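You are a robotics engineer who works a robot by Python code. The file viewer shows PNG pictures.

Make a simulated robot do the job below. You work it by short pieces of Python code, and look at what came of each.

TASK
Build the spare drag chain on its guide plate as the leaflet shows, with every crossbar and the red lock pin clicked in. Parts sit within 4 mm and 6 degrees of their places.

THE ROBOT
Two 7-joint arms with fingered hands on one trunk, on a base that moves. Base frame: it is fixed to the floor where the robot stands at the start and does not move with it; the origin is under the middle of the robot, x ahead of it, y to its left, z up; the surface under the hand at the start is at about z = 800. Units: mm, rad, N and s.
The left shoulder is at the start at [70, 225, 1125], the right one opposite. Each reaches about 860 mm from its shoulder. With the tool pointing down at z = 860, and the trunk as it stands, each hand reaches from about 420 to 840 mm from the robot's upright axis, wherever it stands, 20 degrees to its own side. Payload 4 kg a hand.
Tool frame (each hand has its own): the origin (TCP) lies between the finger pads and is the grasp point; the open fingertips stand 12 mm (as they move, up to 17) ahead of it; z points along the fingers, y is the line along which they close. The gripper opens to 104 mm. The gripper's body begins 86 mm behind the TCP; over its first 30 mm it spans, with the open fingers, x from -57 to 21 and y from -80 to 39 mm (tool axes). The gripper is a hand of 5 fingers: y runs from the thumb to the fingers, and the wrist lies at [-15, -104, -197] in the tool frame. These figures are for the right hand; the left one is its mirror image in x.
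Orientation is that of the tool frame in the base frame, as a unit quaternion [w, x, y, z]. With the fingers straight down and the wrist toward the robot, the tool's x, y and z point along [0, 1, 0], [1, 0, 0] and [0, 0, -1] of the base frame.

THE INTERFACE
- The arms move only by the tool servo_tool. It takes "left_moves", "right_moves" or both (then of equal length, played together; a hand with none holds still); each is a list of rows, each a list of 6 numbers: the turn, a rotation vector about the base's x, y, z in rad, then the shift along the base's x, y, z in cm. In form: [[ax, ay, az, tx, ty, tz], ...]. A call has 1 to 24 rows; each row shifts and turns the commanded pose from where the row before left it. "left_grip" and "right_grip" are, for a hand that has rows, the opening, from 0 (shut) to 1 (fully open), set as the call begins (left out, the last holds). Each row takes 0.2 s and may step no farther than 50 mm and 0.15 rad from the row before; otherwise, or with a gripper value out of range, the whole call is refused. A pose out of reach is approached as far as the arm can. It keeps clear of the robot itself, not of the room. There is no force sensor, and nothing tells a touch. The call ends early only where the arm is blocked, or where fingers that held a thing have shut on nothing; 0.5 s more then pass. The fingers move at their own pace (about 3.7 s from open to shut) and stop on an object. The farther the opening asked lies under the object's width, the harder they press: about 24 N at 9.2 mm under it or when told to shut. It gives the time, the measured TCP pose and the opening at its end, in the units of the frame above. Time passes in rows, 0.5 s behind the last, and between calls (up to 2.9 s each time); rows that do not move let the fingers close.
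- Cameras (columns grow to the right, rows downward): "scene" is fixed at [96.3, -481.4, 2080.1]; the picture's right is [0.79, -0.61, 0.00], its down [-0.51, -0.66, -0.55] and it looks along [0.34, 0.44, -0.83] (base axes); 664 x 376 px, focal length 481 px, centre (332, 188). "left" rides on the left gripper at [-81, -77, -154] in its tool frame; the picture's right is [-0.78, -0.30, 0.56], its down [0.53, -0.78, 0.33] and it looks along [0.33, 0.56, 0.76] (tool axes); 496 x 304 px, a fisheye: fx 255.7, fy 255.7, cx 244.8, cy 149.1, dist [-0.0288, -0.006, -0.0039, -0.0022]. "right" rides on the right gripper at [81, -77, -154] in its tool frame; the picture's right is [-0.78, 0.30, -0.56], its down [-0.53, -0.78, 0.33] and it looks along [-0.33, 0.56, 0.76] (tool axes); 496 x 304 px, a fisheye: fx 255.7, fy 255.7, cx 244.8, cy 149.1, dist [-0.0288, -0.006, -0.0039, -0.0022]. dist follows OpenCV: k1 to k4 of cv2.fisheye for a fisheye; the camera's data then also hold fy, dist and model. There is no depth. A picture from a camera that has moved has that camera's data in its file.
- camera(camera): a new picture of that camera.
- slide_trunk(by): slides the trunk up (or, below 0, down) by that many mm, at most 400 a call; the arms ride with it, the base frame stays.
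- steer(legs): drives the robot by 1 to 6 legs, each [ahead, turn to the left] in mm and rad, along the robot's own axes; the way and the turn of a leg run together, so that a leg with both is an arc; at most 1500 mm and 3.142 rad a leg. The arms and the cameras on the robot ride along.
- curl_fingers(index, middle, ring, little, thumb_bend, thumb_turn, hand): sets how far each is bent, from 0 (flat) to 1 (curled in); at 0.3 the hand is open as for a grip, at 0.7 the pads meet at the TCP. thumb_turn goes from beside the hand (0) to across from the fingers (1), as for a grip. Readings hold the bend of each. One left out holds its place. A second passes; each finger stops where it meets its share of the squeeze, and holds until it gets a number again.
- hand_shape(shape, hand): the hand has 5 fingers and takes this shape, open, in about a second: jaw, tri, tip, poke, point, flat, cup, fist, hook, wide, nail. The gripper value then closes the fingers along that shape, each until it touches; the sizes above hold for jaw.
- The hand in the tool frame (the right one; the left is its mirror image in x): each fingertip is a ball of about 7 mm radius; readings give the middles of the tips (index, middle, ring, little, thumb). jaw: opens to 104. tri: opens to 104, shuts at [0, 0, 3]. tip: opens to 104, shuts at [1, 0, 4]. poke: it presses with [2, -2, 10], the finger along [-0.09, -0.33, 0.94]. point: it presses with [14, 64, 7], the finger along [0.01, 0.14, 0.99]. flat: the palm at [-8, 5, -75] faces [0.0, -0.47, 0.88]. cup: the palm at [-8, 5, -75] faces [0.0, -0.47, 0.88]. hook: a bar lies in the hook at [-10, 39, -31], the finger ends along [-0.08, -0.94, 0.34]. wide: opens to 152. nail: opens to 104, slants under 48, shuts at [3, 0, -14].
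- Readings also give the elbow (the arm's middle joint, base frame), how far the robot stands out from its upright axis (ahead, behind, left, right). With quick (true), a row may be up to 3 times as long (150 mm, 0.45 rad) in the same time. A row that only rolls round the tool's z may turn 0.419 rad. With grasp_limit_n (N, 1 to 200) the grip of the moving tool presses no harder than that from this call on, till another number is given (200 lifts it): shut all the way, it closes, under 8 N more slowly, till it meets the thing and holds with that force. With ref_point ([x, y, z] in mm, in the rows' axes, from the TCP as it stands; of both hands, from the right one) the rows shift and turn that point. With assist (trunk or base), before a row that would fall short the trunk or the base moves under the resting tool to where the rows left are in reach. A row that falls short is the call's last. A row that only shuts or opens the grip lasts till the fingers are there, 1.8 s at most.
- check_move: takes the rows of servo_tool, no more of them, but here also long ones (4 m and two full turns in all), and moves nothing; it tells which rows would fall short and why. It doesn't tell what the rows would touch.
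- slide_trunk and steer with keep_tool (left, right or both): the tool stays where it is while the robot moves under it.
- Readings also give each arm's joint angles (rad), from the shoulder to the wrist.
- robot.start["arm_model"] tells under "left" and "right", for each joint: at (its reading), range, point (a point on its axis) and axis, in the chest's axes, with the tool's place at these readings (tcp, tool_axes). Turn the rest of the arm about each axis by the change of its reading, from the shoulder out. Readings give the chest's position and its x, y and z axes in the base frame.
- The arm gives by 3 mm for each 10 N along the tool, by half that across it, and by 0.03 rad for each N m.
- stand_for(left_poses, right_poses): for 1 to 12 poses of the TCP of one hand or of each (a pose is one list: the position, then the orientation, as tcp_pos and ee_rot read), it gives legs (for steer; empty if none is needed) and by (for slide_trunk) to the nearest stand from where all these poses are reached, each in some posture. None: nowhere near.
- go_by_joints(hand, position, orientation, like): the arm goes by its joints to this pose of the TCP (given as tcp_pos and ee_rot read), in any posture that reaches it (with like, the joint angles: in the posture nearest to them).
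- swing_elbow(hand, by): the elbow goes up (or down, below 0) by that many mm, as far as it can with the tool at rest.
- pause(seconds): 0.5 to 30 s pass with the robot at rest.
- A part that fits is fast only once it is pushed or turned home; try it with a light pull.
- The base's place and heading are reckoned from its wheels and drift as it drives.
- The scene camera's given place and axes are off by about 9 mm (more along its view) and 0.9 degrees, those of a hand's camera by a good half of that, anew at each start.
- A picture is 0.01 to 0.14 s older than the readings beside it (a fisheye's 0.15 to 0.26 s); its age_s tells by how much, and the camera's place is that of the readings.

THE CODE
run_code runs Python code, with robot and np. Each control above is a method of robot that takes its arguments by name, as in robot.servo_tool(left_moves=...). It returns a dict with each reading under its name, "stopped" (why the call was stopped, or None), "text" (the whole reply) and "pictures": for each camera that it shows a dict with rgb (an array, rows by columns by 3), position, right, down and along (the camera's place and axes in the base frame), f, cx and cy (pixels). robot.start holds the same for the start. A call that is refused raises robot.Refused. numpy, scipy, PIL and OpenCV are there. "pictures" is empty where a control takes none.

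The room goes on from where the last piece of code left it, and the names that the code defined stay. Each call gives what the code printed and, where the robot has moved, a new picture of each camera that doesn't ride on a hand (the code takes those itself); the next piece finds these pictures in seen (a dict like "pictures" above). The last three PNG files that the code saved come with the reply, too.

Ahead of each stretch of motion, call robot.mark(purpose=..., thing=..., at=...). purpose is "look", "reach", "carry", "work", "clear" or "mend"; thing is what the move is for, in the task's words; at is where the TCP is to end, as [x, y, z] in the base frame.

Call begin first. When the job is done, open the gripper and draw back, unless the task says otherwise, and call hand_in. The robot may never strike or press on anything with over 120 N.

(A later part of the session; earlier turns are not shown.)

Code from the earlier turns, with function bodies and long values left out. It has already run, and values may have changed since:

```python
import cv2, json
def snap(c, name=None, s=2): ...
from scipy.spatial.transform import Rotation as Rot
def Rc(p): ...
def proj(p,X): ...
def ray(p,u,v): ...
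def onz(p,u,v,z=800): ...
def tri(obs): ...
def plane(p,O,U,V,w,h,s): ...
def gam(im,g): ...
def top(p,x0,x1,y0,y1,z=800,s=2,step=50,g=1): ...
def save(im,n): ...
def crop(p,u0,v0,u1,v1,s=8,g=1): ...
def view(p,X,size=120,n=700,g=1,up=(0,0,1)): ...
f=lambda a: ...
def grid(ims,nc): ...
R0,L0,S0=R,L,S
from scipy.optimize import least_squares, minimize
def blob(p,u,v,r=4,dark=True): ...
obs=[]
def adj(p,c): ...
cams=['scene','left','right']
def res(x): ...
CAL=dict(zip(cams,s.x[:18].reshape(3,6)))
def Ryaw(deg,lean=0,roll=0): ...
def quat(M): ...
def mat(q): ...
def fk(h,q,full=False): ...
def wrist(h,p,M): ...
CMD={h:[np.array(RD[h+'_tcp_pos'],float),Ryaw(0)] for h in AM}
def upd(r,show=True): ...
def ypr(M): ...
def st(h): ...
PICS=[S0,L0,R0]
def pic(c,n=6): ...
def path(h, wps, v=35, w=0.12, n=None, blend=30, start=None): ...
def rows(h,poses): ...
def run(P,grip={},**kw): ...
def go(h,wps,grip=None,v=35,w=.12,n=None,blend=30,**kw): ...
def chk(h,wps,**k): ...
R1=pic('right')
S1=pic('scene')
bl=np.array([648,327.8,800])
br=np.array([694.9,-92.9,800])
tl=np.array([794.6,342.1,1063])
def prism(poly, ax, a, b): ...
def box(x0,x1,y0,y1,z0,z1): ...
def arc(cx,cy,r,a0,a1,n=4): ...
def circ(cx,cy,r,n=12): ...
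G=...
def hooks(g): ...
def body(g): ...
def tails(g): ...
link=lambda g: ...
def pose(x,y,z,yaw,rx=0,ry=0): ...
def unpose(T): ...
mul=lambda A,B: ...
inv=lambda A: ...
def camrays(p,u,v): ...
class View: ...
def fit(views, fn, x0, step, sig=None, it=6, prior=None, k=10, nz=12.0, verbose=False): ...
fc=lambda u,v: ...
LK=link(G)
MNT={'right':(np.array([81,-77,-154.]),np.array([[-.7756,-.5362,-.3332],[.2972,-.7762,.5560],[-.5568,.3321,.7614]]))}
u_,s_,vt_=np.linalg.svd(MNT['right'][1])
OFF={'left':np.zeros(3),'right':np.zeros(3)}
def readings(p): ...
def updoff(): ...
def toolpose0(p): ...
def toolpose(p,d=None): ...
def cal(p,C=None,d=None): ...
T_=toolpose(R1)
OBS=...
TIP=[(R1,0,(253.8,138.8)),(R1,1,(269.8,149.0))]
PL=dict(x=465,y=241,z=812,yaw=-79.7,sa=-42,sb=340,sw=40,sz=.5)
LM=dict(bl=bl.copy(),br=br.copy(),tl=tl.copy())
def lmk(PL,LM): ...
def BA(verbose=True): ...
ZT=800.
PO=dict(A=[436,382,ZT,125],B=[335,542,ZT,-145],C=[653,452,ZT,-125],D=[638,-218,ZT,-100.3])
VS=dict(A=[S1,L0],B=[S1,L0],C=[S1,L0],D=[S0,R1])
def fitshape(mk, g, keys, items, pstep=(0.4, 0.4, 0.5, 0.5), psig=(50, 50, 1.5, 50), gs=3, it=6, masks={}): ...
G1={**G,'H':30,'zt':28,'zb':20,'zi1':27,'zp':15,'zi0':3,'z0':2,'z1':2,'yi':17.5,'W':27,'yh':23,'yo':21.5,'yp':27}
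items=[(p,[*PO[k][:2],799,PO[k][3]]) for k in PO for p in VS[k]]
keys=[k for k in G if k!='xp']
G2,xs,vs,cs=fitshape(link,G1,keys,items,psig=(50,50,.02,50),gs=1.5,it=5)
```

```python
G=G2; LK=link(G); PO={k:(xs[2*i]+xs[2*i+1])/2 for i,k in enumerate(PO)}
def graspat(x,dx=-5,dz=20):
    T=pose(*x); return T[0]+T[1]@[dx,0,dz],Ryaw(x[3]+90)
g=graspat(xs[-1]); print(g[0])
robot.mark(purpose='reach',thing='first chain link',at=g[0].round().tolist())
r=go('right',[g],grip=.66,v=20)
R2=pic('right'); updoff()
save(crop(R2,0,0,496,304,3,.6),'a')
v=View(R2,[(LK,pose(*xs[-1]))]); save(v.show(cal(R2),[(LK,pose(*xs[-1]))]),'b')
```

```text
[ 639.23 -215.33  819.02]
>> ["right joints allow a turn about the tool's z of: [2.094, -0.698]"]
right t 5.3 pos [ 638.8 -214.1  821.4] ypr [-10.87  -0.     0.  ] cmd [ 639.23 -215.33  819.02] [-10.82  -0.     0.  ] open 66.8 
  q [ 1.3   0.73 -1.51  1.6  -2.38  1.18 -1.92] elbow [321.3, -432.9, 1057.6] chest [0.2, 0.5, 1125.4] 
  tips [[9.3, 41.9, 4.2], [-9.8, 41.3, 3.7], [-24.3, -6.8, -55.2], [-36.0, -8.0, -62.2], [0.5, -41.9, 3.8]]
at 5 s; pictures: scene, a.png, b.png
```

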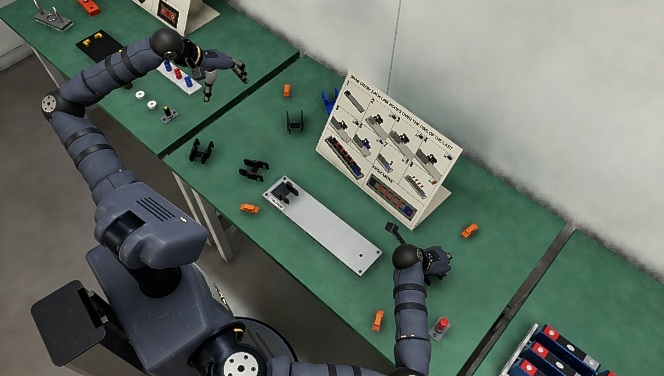

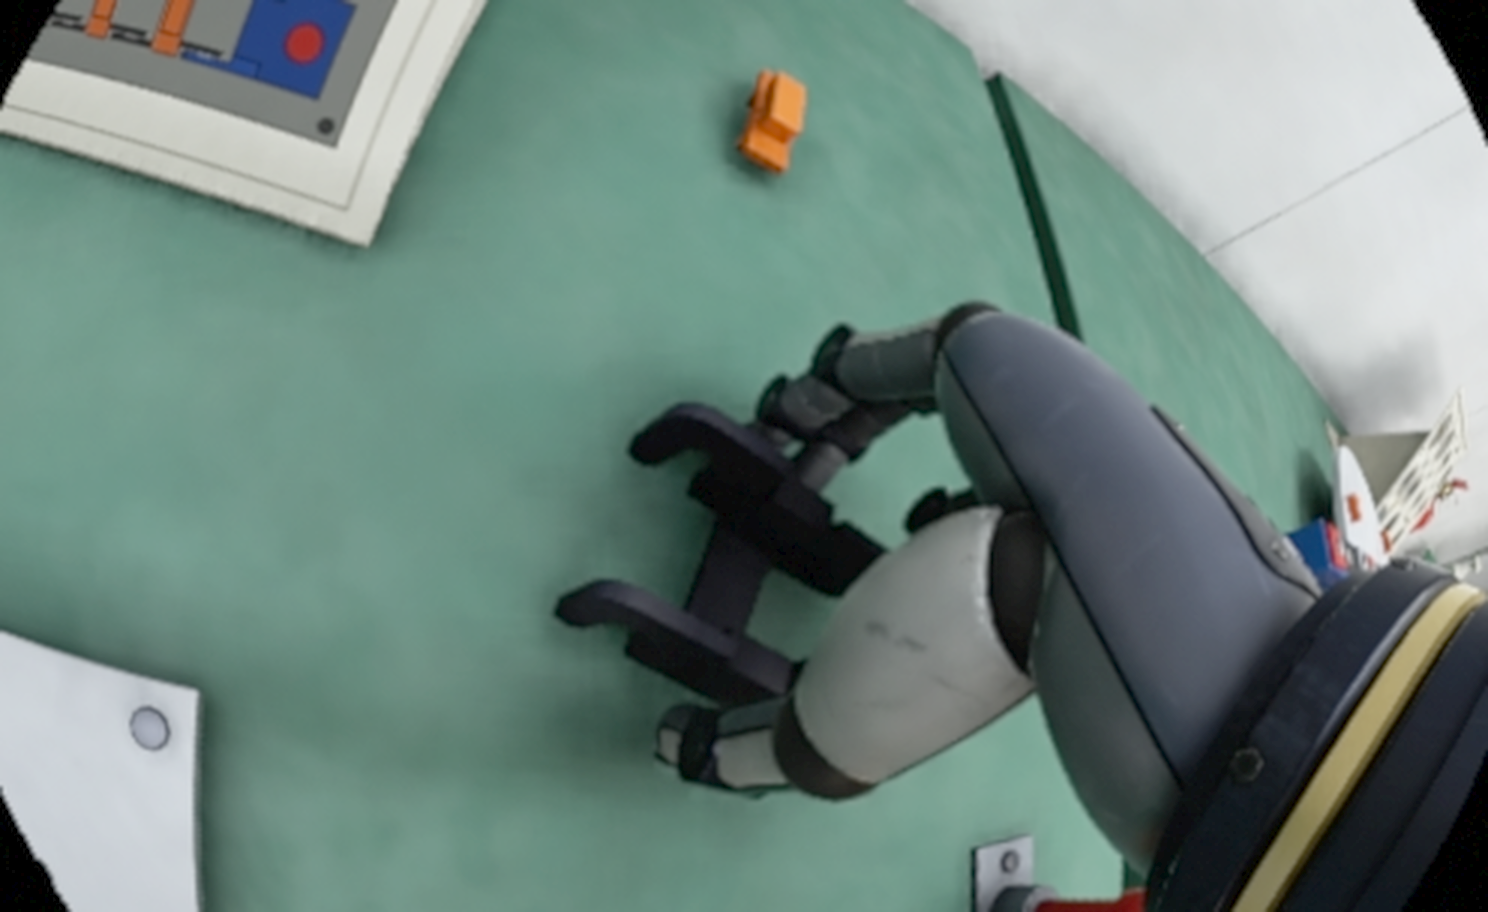

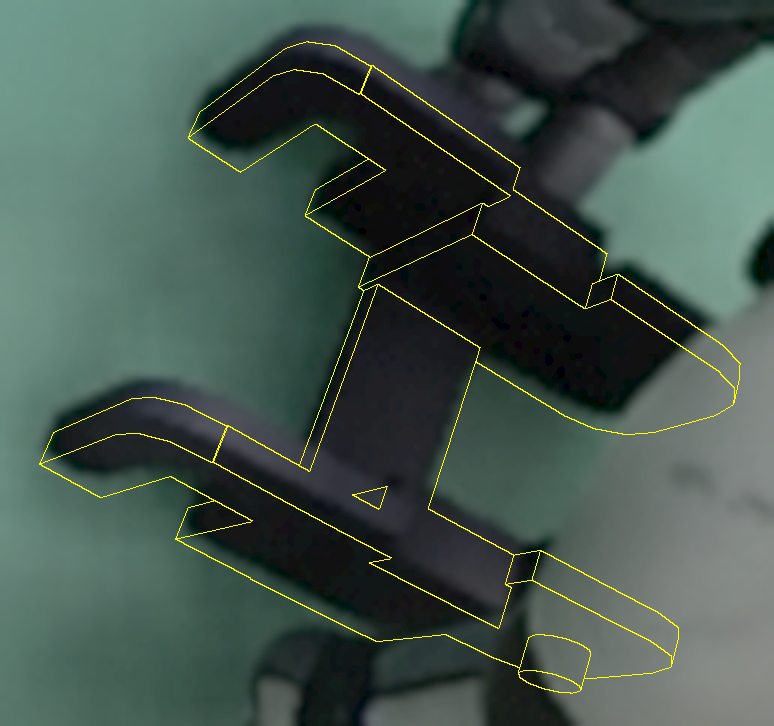

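```python
def polymask(polys,sc=3):
    m=np.zeros((304,496),np.uint8)
    for p in polys: cv2.fillPoly(m,[np.round((np.array(p)+.5)/sc-.5).astype(np.int32)],1)
    return m>0
MR=polymask([[(1488,912),(640,912),(640,700),(690,698),(740,712),(775,696),(790,650),(820,595),(870,550),(900,530),(900,490),(945,480),(935,420),(880,455),(835,495),(820,492),(790,452),(740,418),(760,375),(830,315),(980,290),(1488,560)]])
def ring(p,u,v,r):
    # centre of a screw head / hole: centroid of the filled dark outline
    z=8;u0,v0=int(u-r-3),int(v-r-3); n=int(2*r+7)
    if u0<0 or v0<0 or u0+n>p['rgb'].shape[1] or v0+n>p['rgb'].shape[0]: return None
    g=cv2.resize(p['rgb'][v0:v0+n,u0:u0+n].mean(2),None,fx=z,fy=z,interpolation=cv2.INTER_CUBIC); yy,xx=np.mgrid[:n*z,:n*z]; X=(xx+.5)/z-.5+u0;Y=(yy+.5)/z-.5+v0
    for i in range(3):
        d=np.hypot(X-u,Y-v); bg=np.percentile(g[(d>r-1.2)&(d<r)],60); mn=g[d<r-1].min(); m=((g<bg-.4*(bg-mn))&(d<r)).astype(np.uint8)
        M=cv2.moments(cv2.convexHull(np.argwhere(m)[:,::-1].astype(np.int32))); u,v=(M['m10']/M['m00']+.5)/z-.5+u0,(M['m01']/M['m00']+.5)/z-.5+v0
    return u,v
def addlm(p,ns,sg=.4):
    X=lmk(PL,LM); c=cal(p)
    for n in ns:
        uv=proj(c,X[n]); r=max(4,p['f']*7.5/np.linalg.norm(X[n]-c['position'])); q=ring(p,*uv,r)
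        print(n,uv,None if q is None else q-uv,end='; ')
        if q is not None: OBS.append((p,n,q,sg))
    print()
addlm(R2,['s3']); OBS+=[(R2,'br',(f(369),f(247)),.7),(R2,'c3',(f(199),f(691)),.6)]
LM['hs']=onz(cal(R1),f(849),f(846),803); OBS+=[(R1,'hs',(282.7,281.6),.5),(R2,'hs',ring(R2,f(1009),f(861),6),.5),(S0,'hs',(434.2,334.7),.5),(R0,'hs',(f(884),f(903)),.8)]
BA()
def hooks(g):
    o=[];ch=g['ch']
    for s in(1,-1):
        a,b=s*g['yh'],s*g['W']; r=g['rh'];rb=g['rb']
        o+=[prism([(-g['s0']-ch,g['z0']),(-g['s0'],g['z0']+g['cz']),(-g['s0'],g['zt'])]+arc(-g['xe']+r,g['zt']-r,r,100,180,3)+[(-g['xe'],g['z0']+g['rz']),(-g['xe']+rb,g['z0'])],1,a,b),
            box(-g['s0']-.1,-g['s1']+.1,min(a,b),max(a,b),g['zb'],g['zt']),prism([(-g['s1'],g['zt']),(-g['s1'],g['z1']+g['cz']),(-g['s1']+ch,g['z1']),(-g['n0'],g['z1']),(-g['n0'],g['zt'])],1,a,b),box(-g['n0']-.1,-5,min(a,b),max(a,b),0,g['H'])]
    return o
def tails(g):
    o=[];r=g['ri']
    for s in(1,-1):
        a,b=sorted((s*g['yi'],s*g['yo']))
        o+=[prism([(g['n1'],g['zi1']),(g['n1'],g['zi0'])]+arc(g['xi']-r,g['zi0']+r,r,-90,0)+arc(g['xi']-r,g['zi1']-r,r,0,90),1,a,b),prism(circ(g['xp'],g['zp'],g['rp']),1,s*(g['yo']-1),s*g['yp']),box(5,g['n1']+.1,a,b,0,g['H'])]
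    return o
G.update(ch=1.5,cz=3,rb=2,rz=3,n0=10,n1=10,c=9.3)
ZT=PL['z']-12
items=[(p,[*PO[k][:2],ZT,PO[k][3]]) for k,p in [('A',S1),('A',L0),('D',S0),('D',R1),('D',R2)]]
G2,xs,vs,cs=fitshape(link,G,[k for k in G if k!='xp'],items,psig=(50,50,.02,50),gs=1,it=4,masks={R2['id']:MR})
print(np.array(xs)); save(grid([v.show(c,[(link(G2),pose(*x))],resid=True) for v,c,x in list(zip(vs,cs,xs))[-2:]],1),'a')
print('link in tool',unpose(mul(inv(toolpose(R2)),pose(*xs[-1]))))
```

```text
s3 [ 50.24 244.7 ] [-0.6  -2.51]; 
cost 79.2 n 57
[[-0.86 -0.01 -0.35  0.42  1.56  3.33]
 [ 0.13  0.19 -0.15  1.71 -1.09 -8.78]
 [-0.08  0.23  0.27 -3.48  0.8  -3.05]]
{'x': 463.22, 'y': 236.73, 'z': 812.69, 'yaw': -79.64, 'sa': -40.52, 'sb': 340.15, 'sw': 40.01, 'sz': 0.56} sd [2.44 1.7  2.91 0.2 ] bl [645.52 322.92 801.97]
[(3, 'hs', [1.4, 0.2]), (5, 'hs', [-1.6, 0.3]), (0, 'hs', [12.9, -2.4])]
tips [ 0.17 -0.72 -0.22  0.84]
{'H': 28.3, 'W': 27.2, 'yi': 17.8, 'yo': 22.0, 'yh': 22.8, 'c': 9.5, 'fl': 3.5, 'fw': 9.2, 'zt': 31.6, 'zb': 21.0, 'z0': 0.1, 'z1': 0.2, 'xe': 42.1, 's0': 32.9, 's1': 22.4, 'rh': 7.1, 'xi': 38.9, 'zi0': 0.1, 'zi1': 32.9, 'ri': 9.3, 'zp': 17.1, 'rp': 3.7, 'yp': 27.2, 'ch': 2.1, 'cz': 3.7, 'rb': 2.5, 'rz': 2.3, 'n0': 9.2, 'n1': 9.9} [8.0, 4.4, 7.7, 5.9, 4.6]
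[[ 432.5   371.07  800.69  125.75]
 [ 433.4   373.38  800.69  125.51]
 [ 640.19 -218.22  800.69 -100.69]
 [ 638.41 -219.23  800.71 -101.04]
 [ 638.16 -218.13  800.69 -101.01]]
link in tool [  -3.62    0.89   18.19 -179.96  179.98    0.13]
at 5 s; pictures: a.png
```

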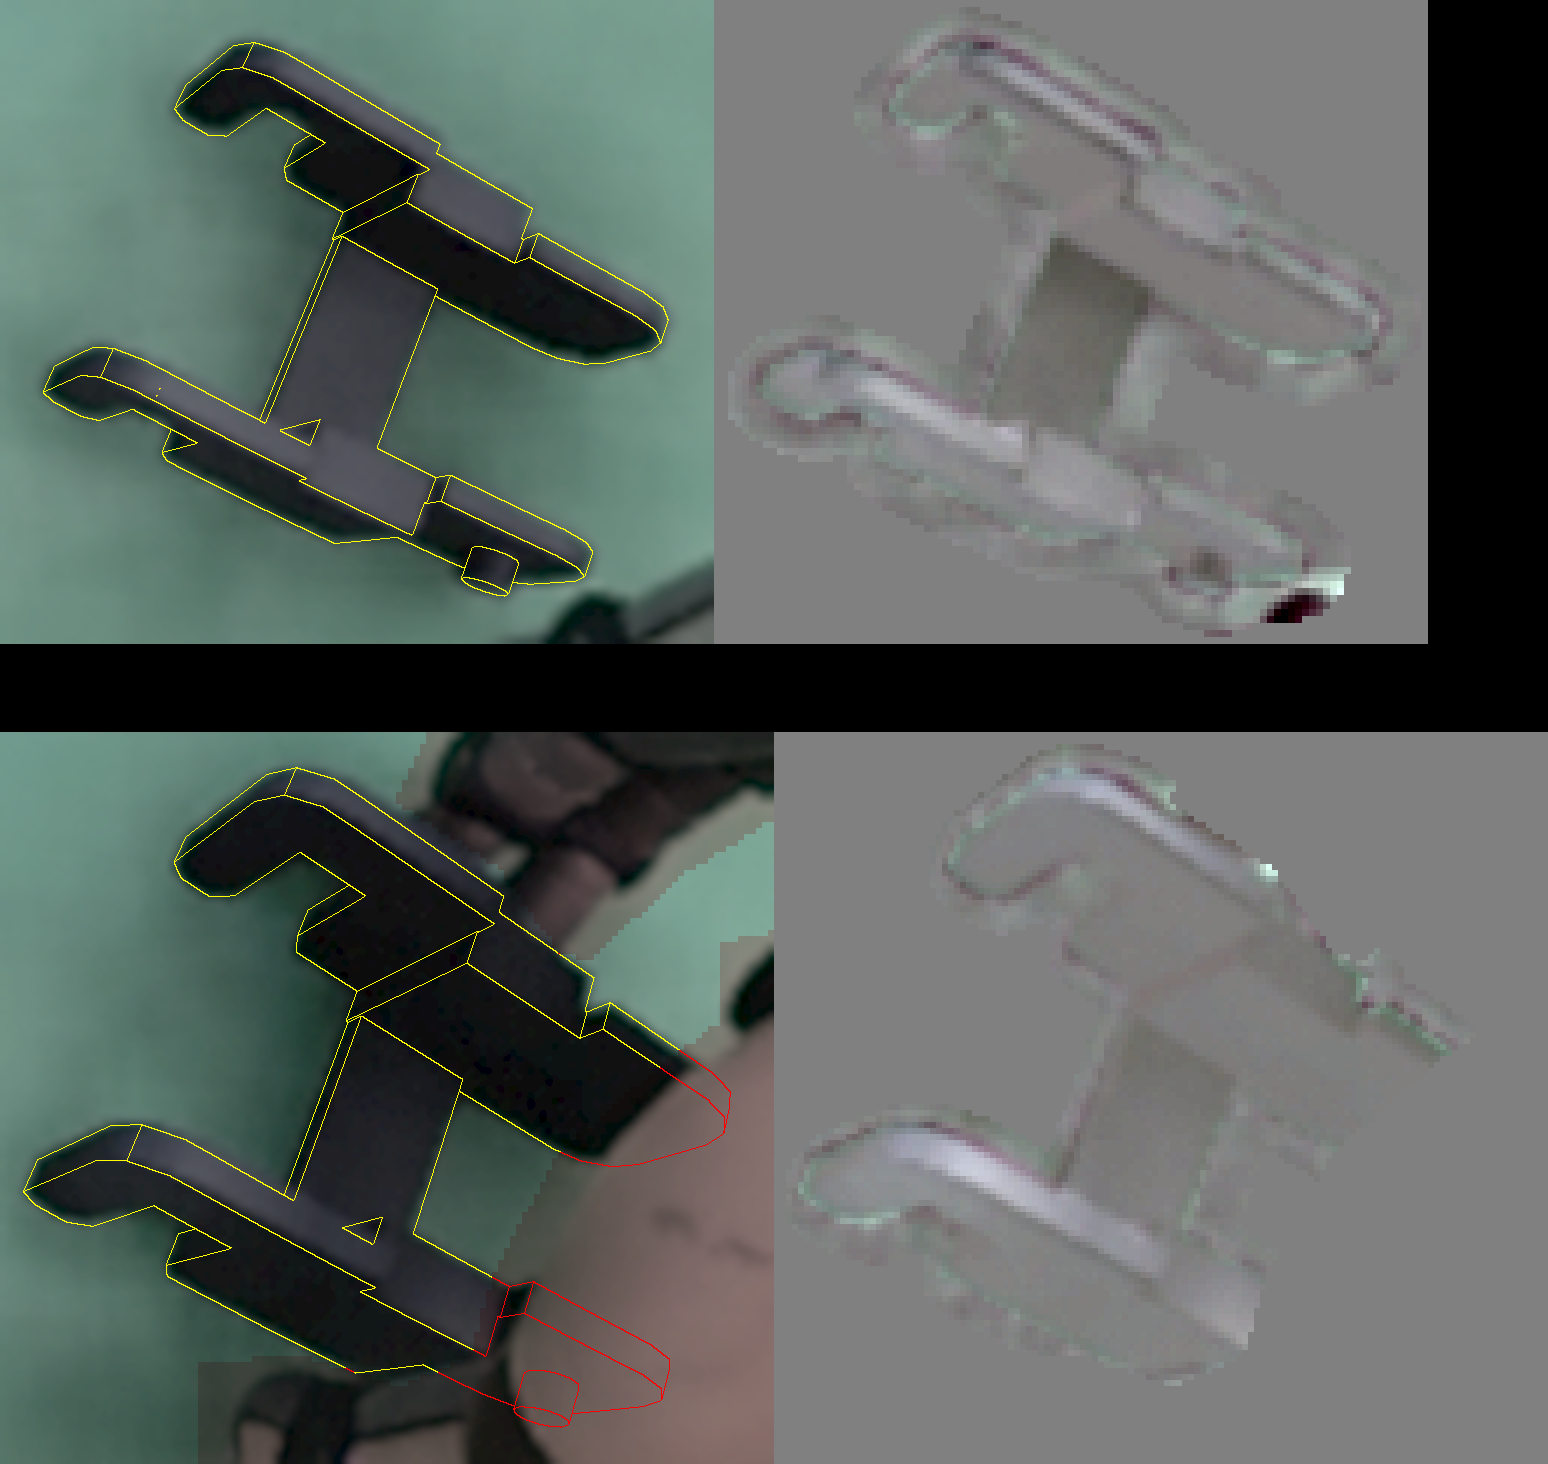

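```python
OBS=[o for o in OBS if not(o[1]=='hs' and o[0]['cam']=='scene')]; BA(); G=G2;LK=link(G); ZT=PL['z']-12
def hold(h,n=1,grip=None,**kw): return run({h:[tuple(CMD[h])]*n},{} if grip is None else {h:grip},**kw)
r=hold('right',1,grip=0)
R3=pic('right')
def inhand(p,m,x0,mask,sig=(9,9,3,9,3,3),others=(),rep=1):
    # x: object pose in a level frame at the TCP (x along chain, z up)
    F=mul(toolpose(p),(np.zeros(3),np.diag([-1.,1,-1]))); c=cal(p); x=np.array(x0,float)
    for i in range(rep):
        v=View(p,[(m,mul(F,pose(*x)))]+list(others),mask=mask); x=fit([v],lambda x,i:(c,[(m,mul(F,pose(*x)))]+list(others)),x,[.3,.3,.4,.4,.5,.5],sig=sig,prior=x0,it=8)
    print('inhand',p['id'],x,'sd',fit.sd,fit.rms); inhand.im=v.show(c,[(m,mul(F,pose(*x)))]+list(others)); return x
x=inhand(R2,LK,[3.6,.9,-18.2,0,0,0],MR); x=inhand(R3,LK,x,MR); save(inhand.im,'a')
```

```text
cost 11.3 n 55
[[-0.85  0.01 -0.03  0.53  2.61  2.34]
 [ 0.17  0.2  -0.09  1.57 -0.76 -8.01]
 [-0.03  0.2   0.16 -3.32  0.89 -2.5 ]]
{'x': 463.64, 'y': 236.43, 'z': 811.06, 'yaw': -79.74, 'sa': -41.26, 'sb': 340.12, 'sw': 40.11, 'sz': 0.62} sd [2.4  1.67 2.86 0.2 ] bl [645.89 322.95 801.31]
[]
tips [ 0.15 -0.65 -0.22  0.98]
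>> ["right joints allow a turn about the tool's z of: [2.094, -0.698]"]
right t 6.8 pos [ 638.8 -214.1  821.6] ypr [-10.87  -0.     0.  ] cmd [ 639.23 -215.33  819.02] [-10.82  -0.     0.  ] open 46.7 
  q [ 1.3   0.73 -1.51  1.6  -2.38  1.18 -1.92] elbow [320.0, -432.1, 1055.6] chest [0.2, 0.5, 1125.4] 
  tips [[9.2, 32.6, 3.5], [-9.3, 32.2, 3.7], [-24.9, -7.6, -60.0], [-36.4, -7.2, -65.6], [0.4, -32.1, 2.9]]
inhand 5 [  4.41   1.83 -19.27  -0.03   0.49  -1.13] sd [0.07 0.1  0.14 0.05 0.11 0.13] [4.5]
inhand 6 [  4.56   0.19 -18.71  -0.64   1.32  -1.88] sd [0.08 0.12 0.15 0.06 0.12 0.15] [5.2]
at 7 s; pictures: scene, a.png
```

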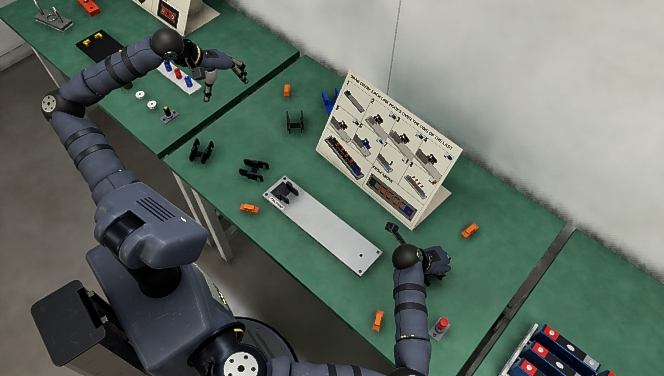

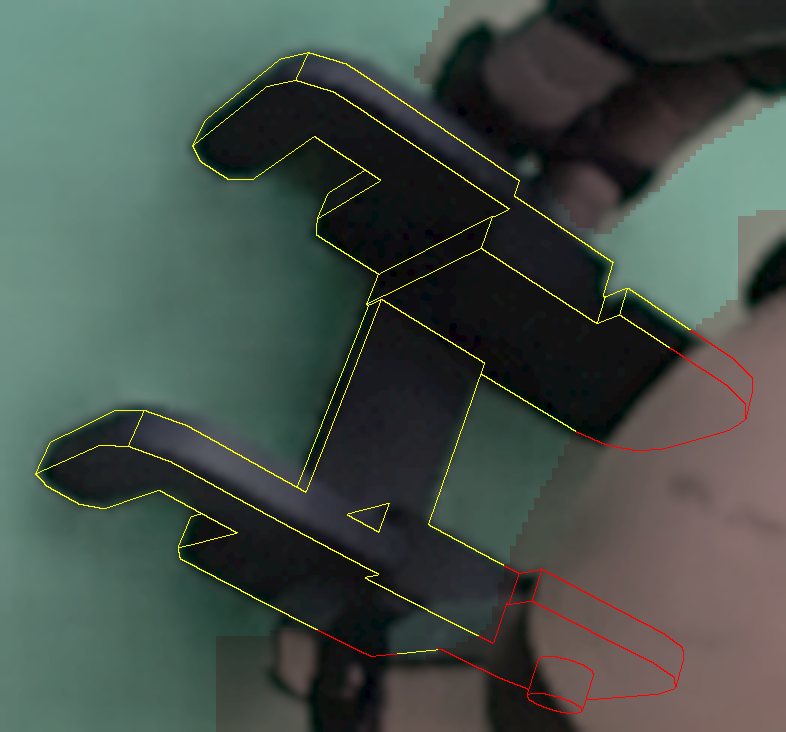

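```python
FLIP=(np.zeros(3),np.diag([-1.,1,-1]))
def TP(): return pose(PL['x'],PL['y'],PL['z'],PL['yaw'])
def toolfor(Tobj,xh,h):
    T=mul(mul(Tobj,inv(pose(*xh))),FLIP); return T[0]-OFF[h],T[1]
xh=[4.4,0.2,-19,-.5,0,0]
hov=toolfor(mul(TP(),pose(56,0,45,0)),xh,'right'); print(hov[0])
robot.mark(purpose='carry',thing='first chain link',at=(hov[0]-[0,0,45]).round().tolist())
p0=CMD['right'][0]
r=go('right',[(p0+[0,0,65],None),(hov[0]+[0,0,8],hov[1]),hov],v=36)
R4=pic('right');L4=pic('left');S4=pic('scene')
save(crop(R4,0,0,496,304,3,.6),'a');save(crop(L4,248,0,496,304,3,.6),'b')
```

```text
[473.19 185.11 874.28]
>> ["right joints allow a turn about the tool's z of: [0.524, -1.047]"]
right t 10.5 pos [471.4 185.9 875.4] ypr [10.55  0.07  0.09] cmd [473.19 185.11 874.28] [10.76 -0.    0.  ] open 45.0 
  q [ 1.39 -0.14 -1.56  1.55 -2.4   1.56 -1.65] elbow [386.8, -157.5, 1065.6] chest [2.0, 1.2, 1124.9] 
  tips [[8.1, 32.7, 4.0], [-9.3, 32.2, 3.7], [-25.9, -5.4, -65.7], [-36.9, -6.5, -70.0], [0.4, -32.1, 2.9]]
at 10 s; pictures: scene, a.png, b.png
```

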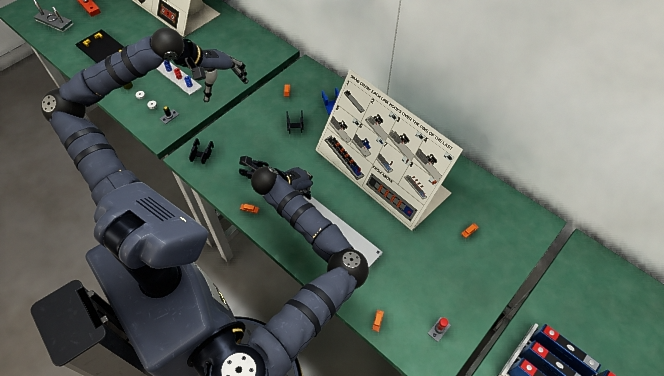

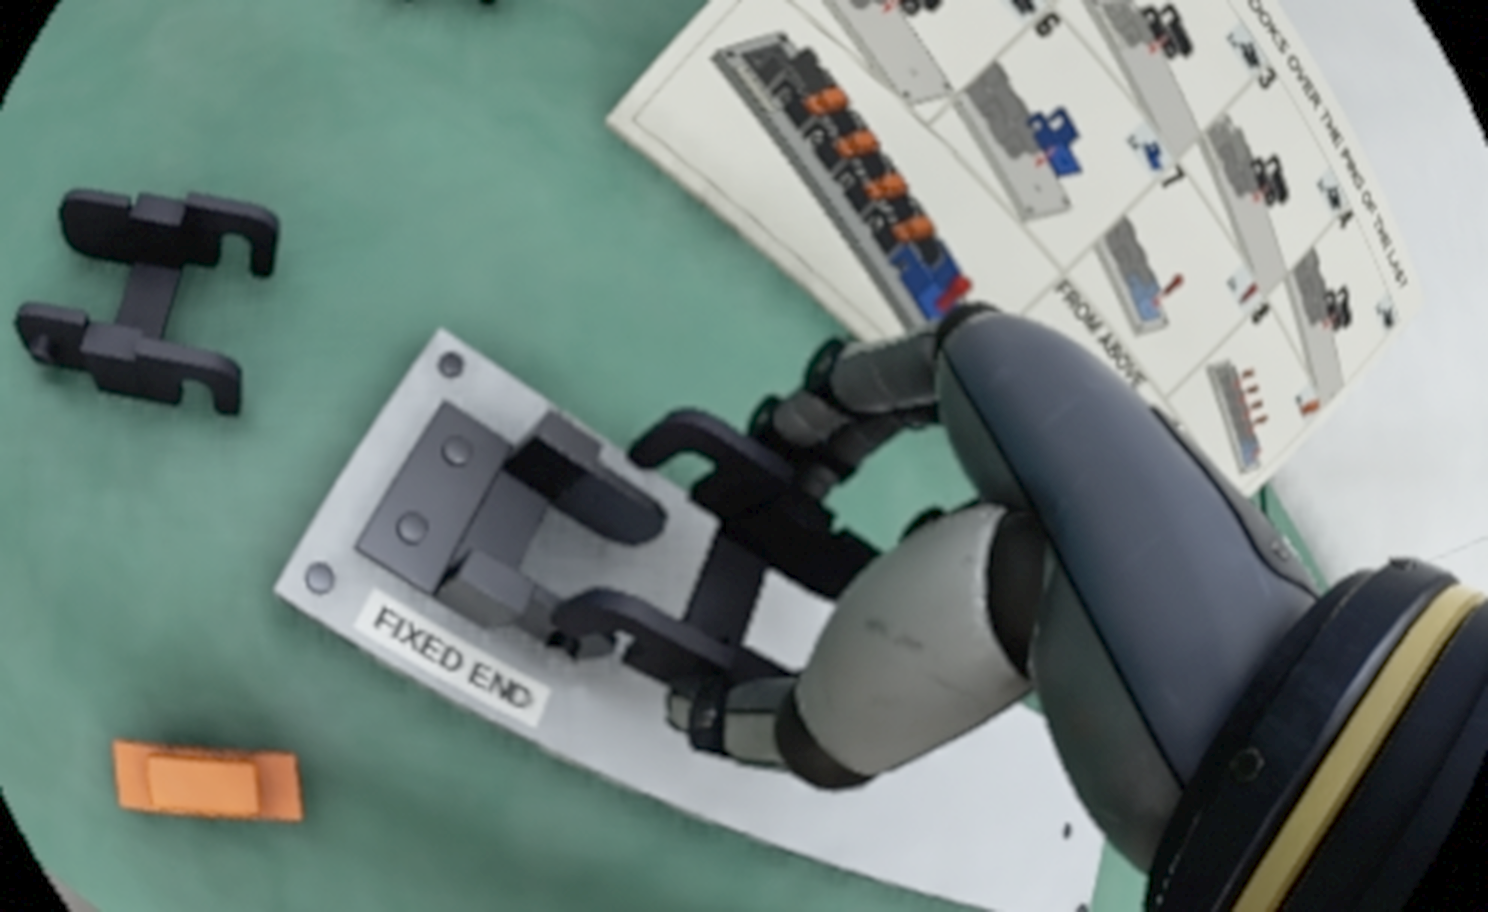

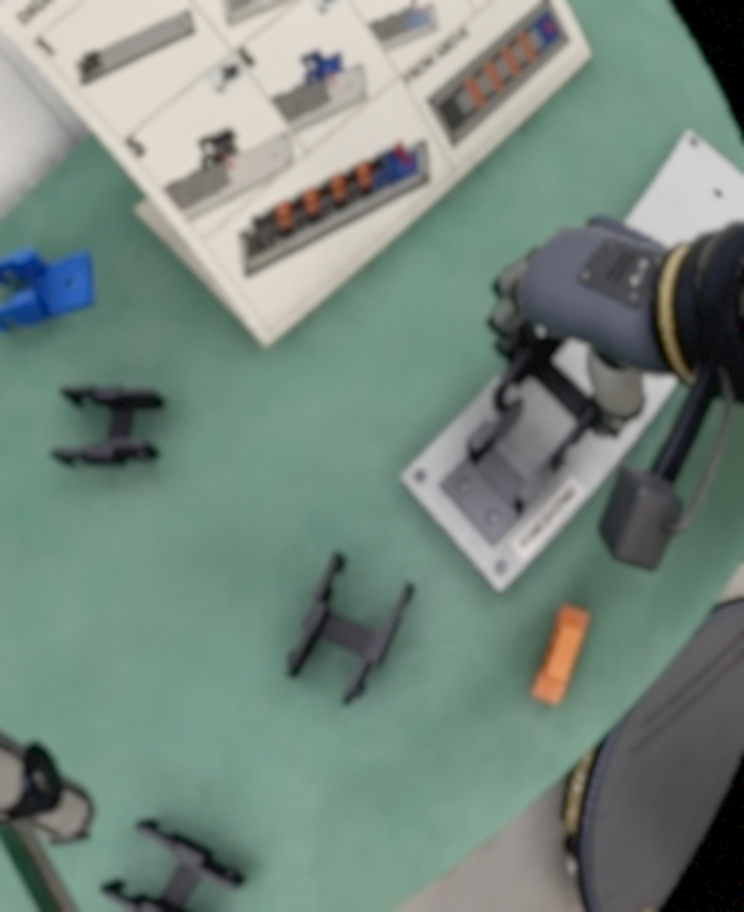

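```python
addlm(R4,['s1','s2','hole']); OBS+=[(R4,'bl',(f(606),f(121)),.7),(R4,'c1',(f(441),f(326)),.6),(R4,'c2',(f(274),f(588)),.6)]
BA(); ZT=PL['z']-12
items=[(p,[*PO[k][:2],ZT,PO[k][3]]) for k,p in [('A',L0),('D',R1),('D',R2),('A',R4)]]
G2,xs,vs,cs=fitshape(link,G,[k for k in G if k!='xp'],items,psig=(50,50,.02,50),gs=1,it=5,masks={R2['id']:MR})
print(np.array(xs)); save(grid([crop(R4,0,55,100,145,9,.5),vs[-1].show(cs[-1],[(link(G2),pose(*xs[-1]))],z=9)],2),'a')
def fixed(g): return [box(-g['c'],g['c'],g['yi'],g['W'],0,g['Hf']),box(-g['c'],g['c'],-g['W'],-g['yi'],0,g['Hf']),box(-g['xb'],g['fw'],-g['W'],g['W'],0,g['fl'])]+tails({**g,'n1':8})
GF={**G2,'Hf':32,'xb':33}; FX=fixed(GF)
objs=[(FX,TP()),(LK,mul(mul(toolpose(R4),FLIP),pose(*xh)))]; v=View(R4,objs,mask=MR); save(grid([crop(R4,v.u0,v.v0,v.u1,v.v1,7,.55),v.show(cal(R4),objs,z=7)],1),'b')
```

```text
s1 [148.13 121.42] [ 1.75 -0.16]; s2 [104.36 192.24] [1.93 0.11]; hole [354.79 276.55] [ 0.51 -0.01]; 
cost 12.3 n 67
[[-0.85  0.03  0.01  0.4   2.48  5.31]
 [ 0.22  0.23 -0.08  2.2  -1.48 -7.72]
 [-0.05  0.28  0.12 -3.68  0.75 -2.61]]
{'x': 463.86, 'y': 236.55, 'z': 812.36, 'yaw': -79.78, 'sa': -40.21, 'sb': 340.04, 'sw': 40.04, 'sz': 0.58} sd [2.22 1.34 2.51 0.13] bl [645.8  321.72 802.47]
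[]
tips [ 0.22 -0.56 -0.18  1.06]
{'H': 29.0, 'W': 27.4, 'yi': 18.0, 'yo': 21.9, 'yh': 22.8, 'c': 9.3, 'fl': 0.9, 'fw': 0.4, 'zt': 33.1, 'zb': 21.2, 'z0': 0.0, 'z1': 0.1, 'xe': 42.3, 's0': 33.0, 's1': 22.5, 'rh': 8.0, 'xi': 38.9, 'zi0': -0.5, 'zi1': 33.9, 'ri': 10.6, 'zp': 18.1, 'rp': 2.8, 'yp': 27.7, 'ch': 1.7, 'cz': 4.3, 'rb': 2.2, 'rz': 2.1, 'n0': 9.1, 'n1': 9.3} [4.4, 5.0, 4.3, 3.9]
[[ 434.51  373.46  800.36  125.3 ]
 [ 638.48 -219.27  800.36 -100.95]
 [ 638.83 -219.12  800.36 -100.87]
 [ 434.89  372.19  800.37  125.73]]
at 10 s; pictures: a.png, b.png
```

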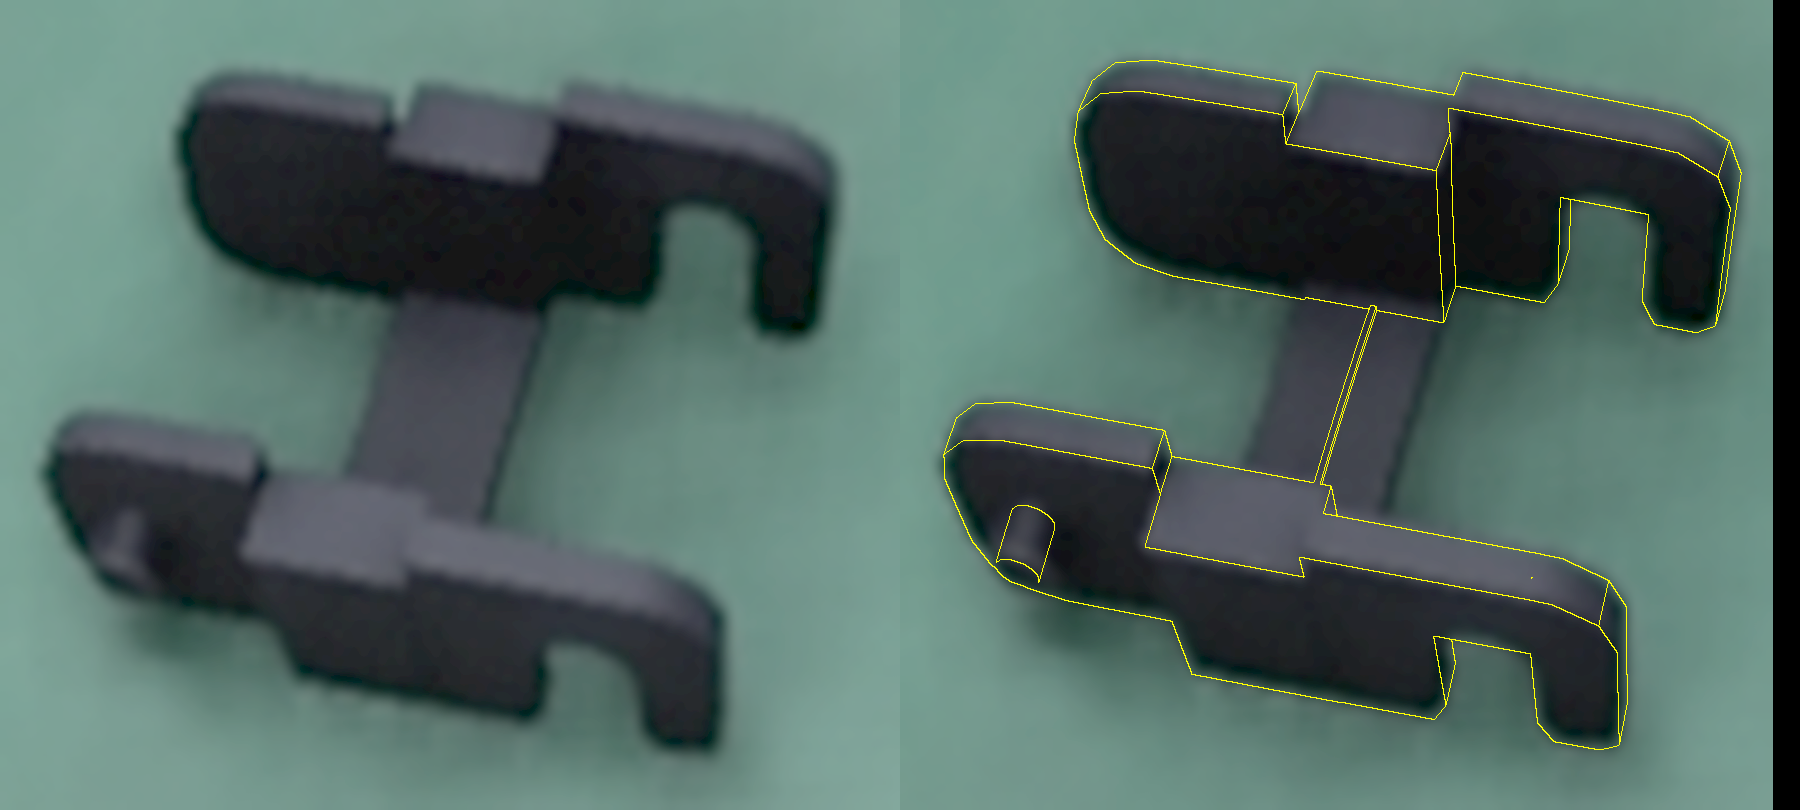

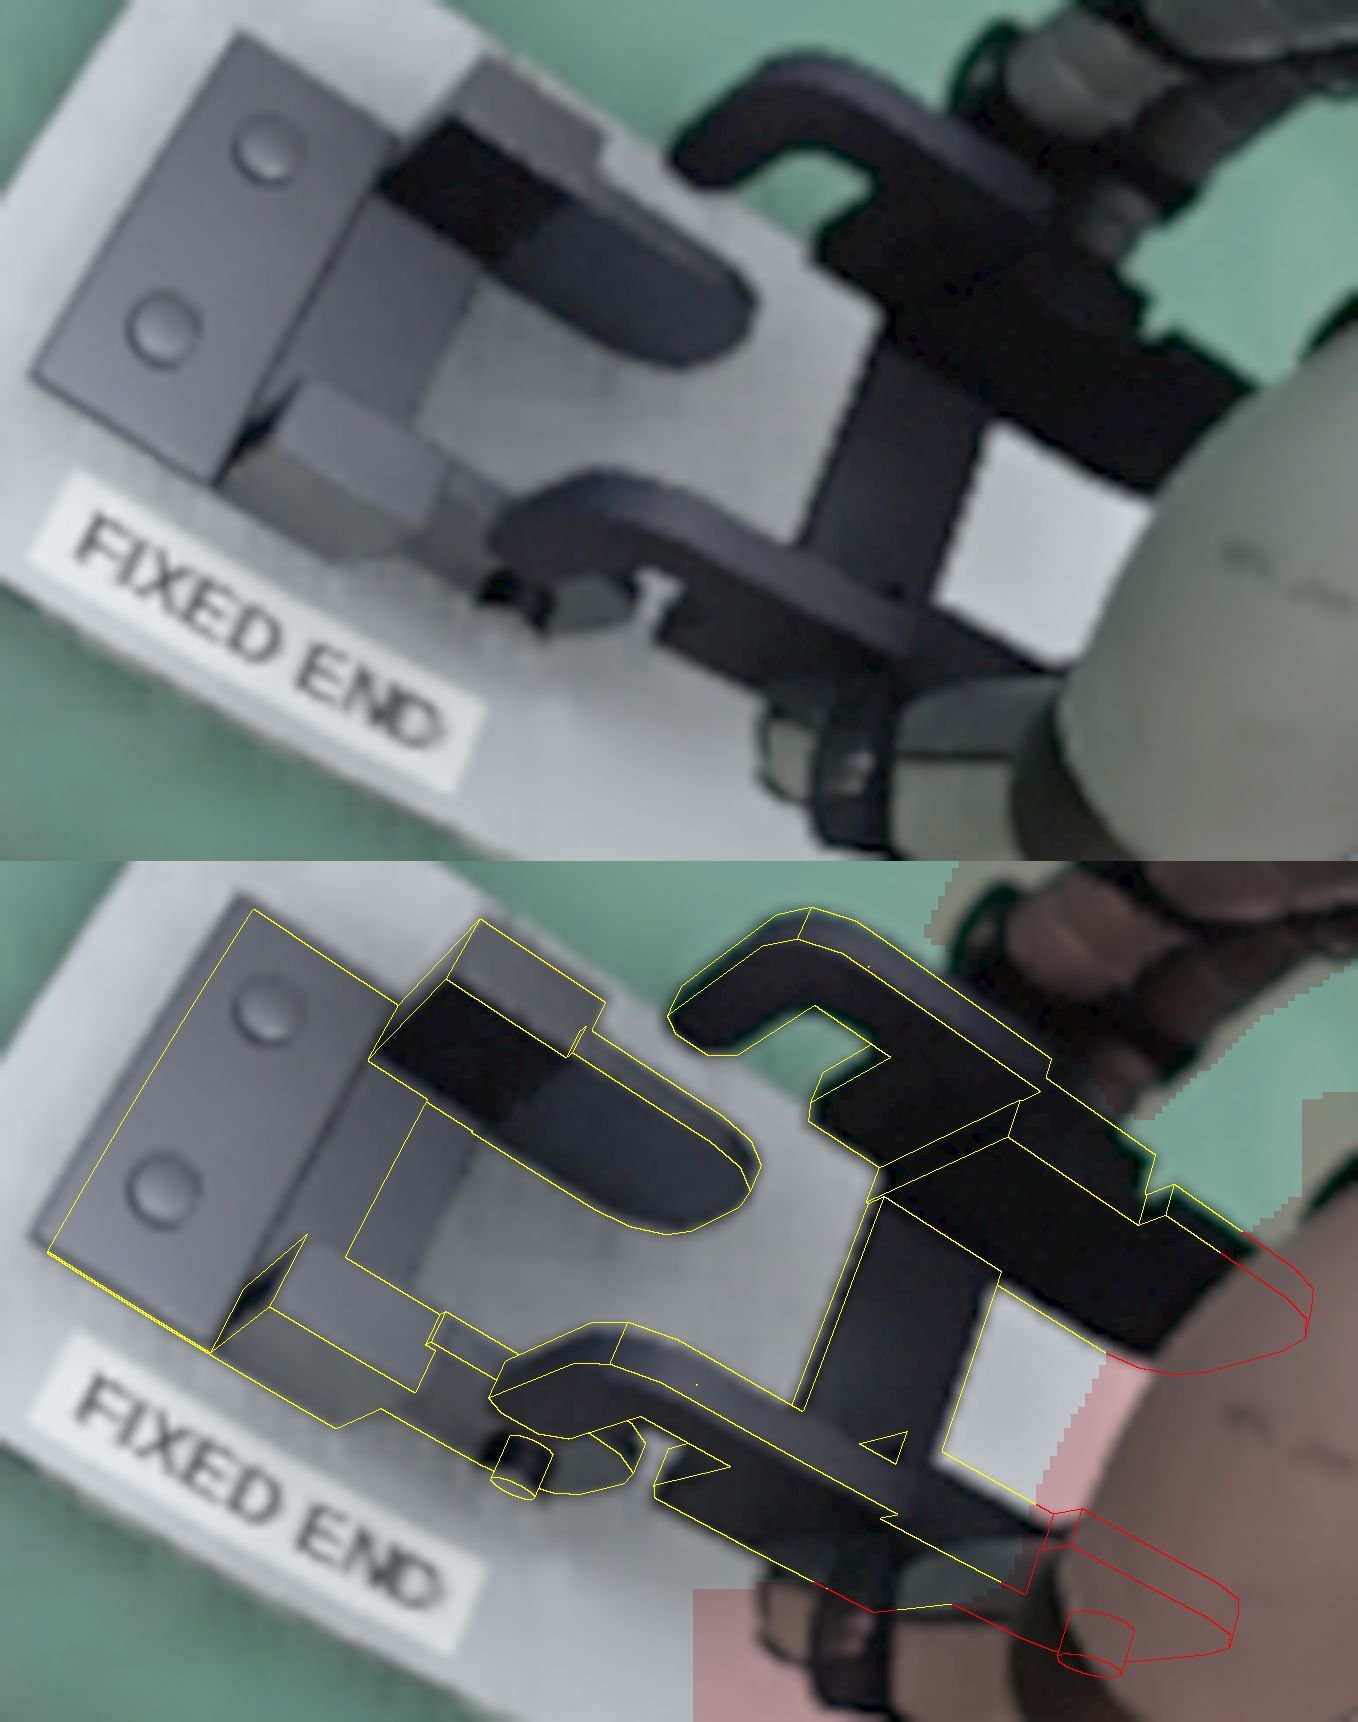

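```python
G=dict(H=28.2,W=27.2,yi=17.9,yo=22.05,yh=22.85,c=9.15,fl=3.5,fw=9.15,zt=32.2,zb=21,z0=0,z1=0,xe=42.1,s0=33,s1=22.8,rh=8,xi=39,zi0=0,zi1=32.3,ri=10,zp=16,rp=4,yp=27.2,xp=28,ch=1.5,cz=3.5,rb=1.8,rz=2,n0=9.2,n1=9.4)
def hooks2(g):
    o=hooks(g)
    for s in(1,-1):
        a,b=s*g['yh'],s*g['W']
        o+=[prism([(-g['s0']-.1,g['zb']+.1),(-g['s0']-.1,g['zb']-3),(-g['s0']+3,g['zb']+.1)],1,a,b),prism([(-g['s1']+.1,g['zb']+.1),(-g['s1']+.1,g['zb']-3),(-g['s1']-3,g['zb']+.1)],1,a,b)]
    return o
link=lambda g:hooks2(g)+body(g)+tails(g)
LK=link(G); GF={**G,'Hf':32.2,'xb':35.5}; FX=fixed(GF)
_setup=View.setup
def setup2(s,c,objs):
    _setup(s,c,objs); PLT=[box(a,min(a+25,350),-50,50,-.2,0) for a in np.arange(PL['sa']-10,350,24.9)]
    idm,_=s.cast(c,[(PLT,TP())]); cov=cv2.GaussianBlur(cv2.resize((idm>=0).astype(np.float32),(s.w,s.h),interpolation=cv2.INTER_AREA),(0,0),s.sig)[s.m]
    if cov.max()>0.1 and cov.min()<.9:
        B=np.c_[s.B*cov[:,None],s.B*(1-cov[:,None])]; s.B=B[:,B.sum(0)>.3]
View.setup=setup2
MR=polymask([[(1488,912),(655,912),(655,690),(690,675),(780,668),(797,655),(822,603),(872,553),(903,535),(905,500),(945,490),(935,420),(880,460),(840,495),(820,497),(790,462),(740,428),(755,385),(830,325),(980,290),(1488,560)]])
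xs_=[inhand(R3,LK,xh,MR,sig=(9,9,.3,9,.3,.3)),inhand(R4,LK,xh,MR,others=[(FX,TP())],sig=(9,9,.3,9,.3,.3)),inhand(R4,LK,xh,MR,others=[(FX,TP())],sig=(9,9,.03,9,.03,.03))]
def held(p,x): return mul(mul(toolpose(p),FLIP),pose(*x))
def fitstatic(ps,m,x0,masks={},others={},frame=None,sig=(30,30,.02,30),rep=1,step=(.3,.3,.4,.4,.5,.5)):
    Fr=frame or (np.zeros(3),np.eye(3)); cs=[cal(p) for p in ps]; x=np.array(x0,float)
    ob=lambda x,i:[(m,mul(Fr,pose(*x)))]+list(others.get(ps[i]['id'],()))
    for k in range(rep):
        vs=[View(p,ob(x,i),mask=masks.get(p['id'])) for i,p in enumerate(ps)]; x=fit(vs,lambda x,i:(cs[i],ob(x,i)),x,step[:len(x)],sig=sig,prior=x0,it=8)
    fitstatic.show=lambda i=0,**k:vs[i].show(cs[i],ob(x,i),**k); print('static',[p['id'] for p in ps],x,fit.rms); return x
for x in xs_[1:]: print('in plate frame',unpose(mul(inv(TP()),held(R4,x))))
xf=fitstatic([R4],FX,[0,0,0,0],{R4['id']:MR},{R4['id']:[(LK,held(R4,xs_[1]))]},TP()); save(fitstatic.show(z=7),'a')
fitstatic([R0],FX,[0,0,0,0],frame=TP());fitstatic([L0],FX,[0,0,0,0],frame=TP());fitstatic([S1],FX,[0,0,0,0],frame=TP())
```

```text
inhand 6 [  4.16  -0.22 -17.93  -0.66   0.9   -1.41] sd [0.06 0.1  0.13 0.06 0.1  0.13] [5.1]
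inhand 7 [  3.84  -0.74 -17.98  -0.31   0.35  -0.56] sd [0.03 0.04 0.06 0.03 0.03 0.06] [11.8]
inhand 7 [  4.23  -0.3  -18.83  -0.04   0.17  -0.07] sd [0.02 0.02 0.03 0.03 0.02 0.03] [11.8]
in plate frame [54.73 -1.9  45.05  0.14  0.32 -0.53]
in plate frame [55.12 -1.46 44.2   0.4   0.14 -0.05]
static [7] [-0.4   0.23  0.06  0.11] [11.7]
static [2] [-0.1   0.02  0.01 -0.05] [15.1]
static [1] [-0.75 -0.14  0.    0.73] [9.7]
static [4] [-0.29 -0.12 -0.    0.  ] [24.5]
at 10 s; pictures: a.png
```

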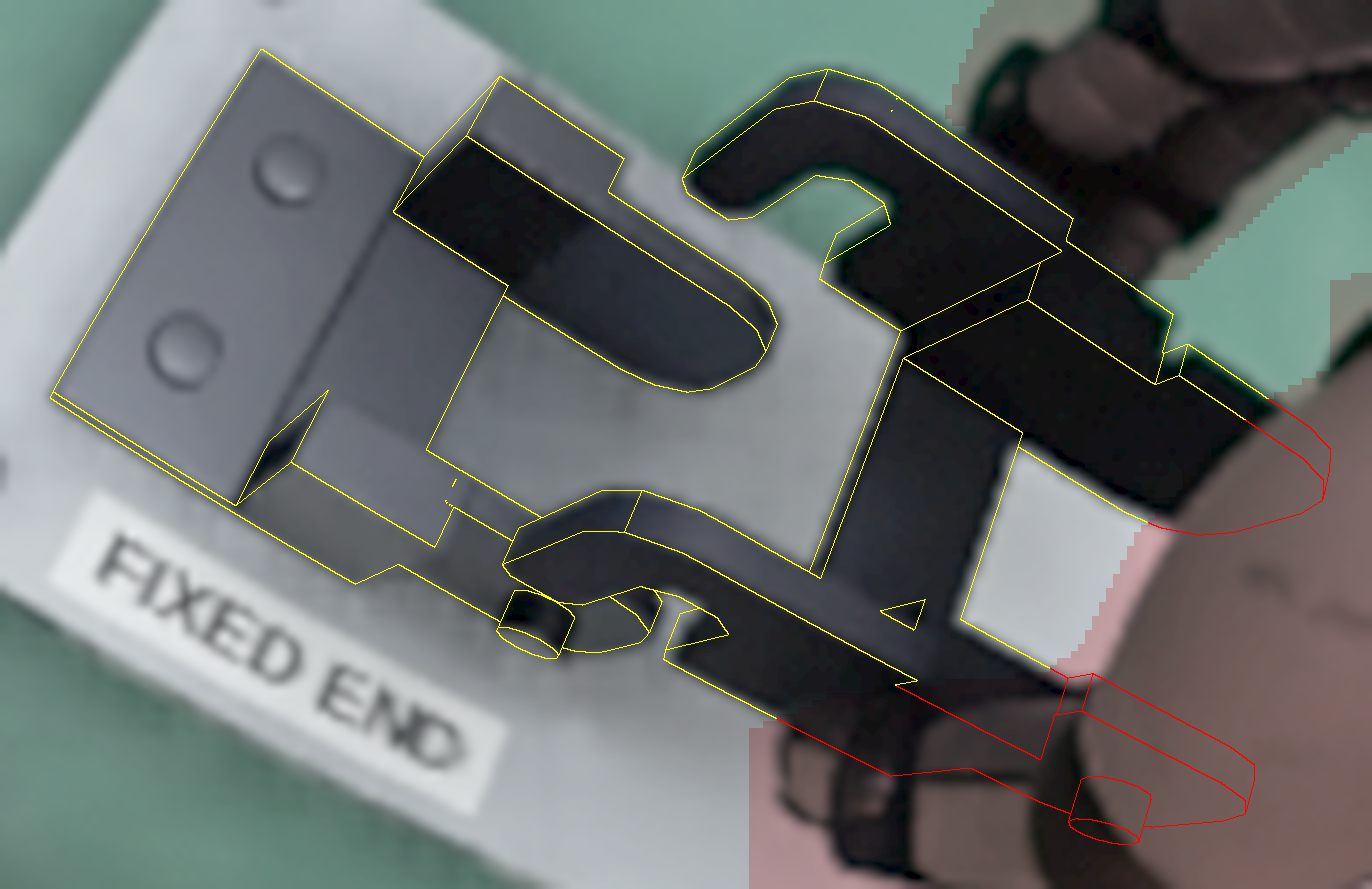

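```python
def corr(h,cur,tgt):
    # cur,tgt: object pose in the plate frame -> new commanded tool pose
    D=mul(mul(TP(),pose(*tgt)),inv(mul(TP(),pose(*cur)))); return mul(D,tuple(CMD[h]))
cur=[55.0,-1.6,44.5,.25]
a=corr('right',cur,[55.8,.1,37,0]); b=corr('right',cur,[55.8,.1,27,0])
r=run({'right':[a,a,((a[0]+b[0])/2,b[1]),b]})
R5=pic('right'); addlm(R5,['s1','s2','hole']); BA(False)
x=inhand(R5,LK,[4.1,-.4,-18.4,-.1,0,0],MR,others=[(FX,TP())],sig=(9,9,.1,9,.1,.1)); print(unpose(mul(inv(TP()),held(R5,x))))
xf=fitstatic([R5],FX,[0,0,0,0],{R5['id']:MR},{R5['id']:[(LK,held(R5,x))]},TP()); save(grid([crop(R5,120,120,310,250,6,.55),fitstatic.show(z=6)],1),'a')
```

```text
>> ["right joints allow a turn about the tool's z of: [0.524, -1.047]"]
right t 11.7 pos [474.8 185.1 858.7] ypr [10.55  0.15  0.18] cmd [475.02 184.62 856.78] [10.51 -0.    0.  ] open 44.6 
  q [ 1.36 -0.14 -1.59  1.53 -2.42  1.52 -1.64] elbow [386.8, -160.1, 1061.3] chest [1.6, 0.9, 1124.9] 
  tips [[8.1, 32.7, 4.0], [-8.0, 31.9, 4.3], [-25.9, -5.4, -65.7], [-36.9, -6.5, -70.0], [-1.8, -32.3, 3.9]]
s1 [151.72 114.02] [ 0.82 -2.08]; s2 [104.2  189.75] [-0.93  0.34]; hole [364.16 276.86] [ 2.71 -1.45]; 
inhand 10 [  4.62  -1.08 -17.89   1.67   0.15   0.04] sd [0.03 0.04 0.06 0.04 0.05 0.06] [13.0]
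[58.16  0.64 24.18  1.81  0.09  0.18]
static [10] [-0.71 -1.14 -0.   -0.12] [11.6]
at 12 s; pictures: scene, a.png
```

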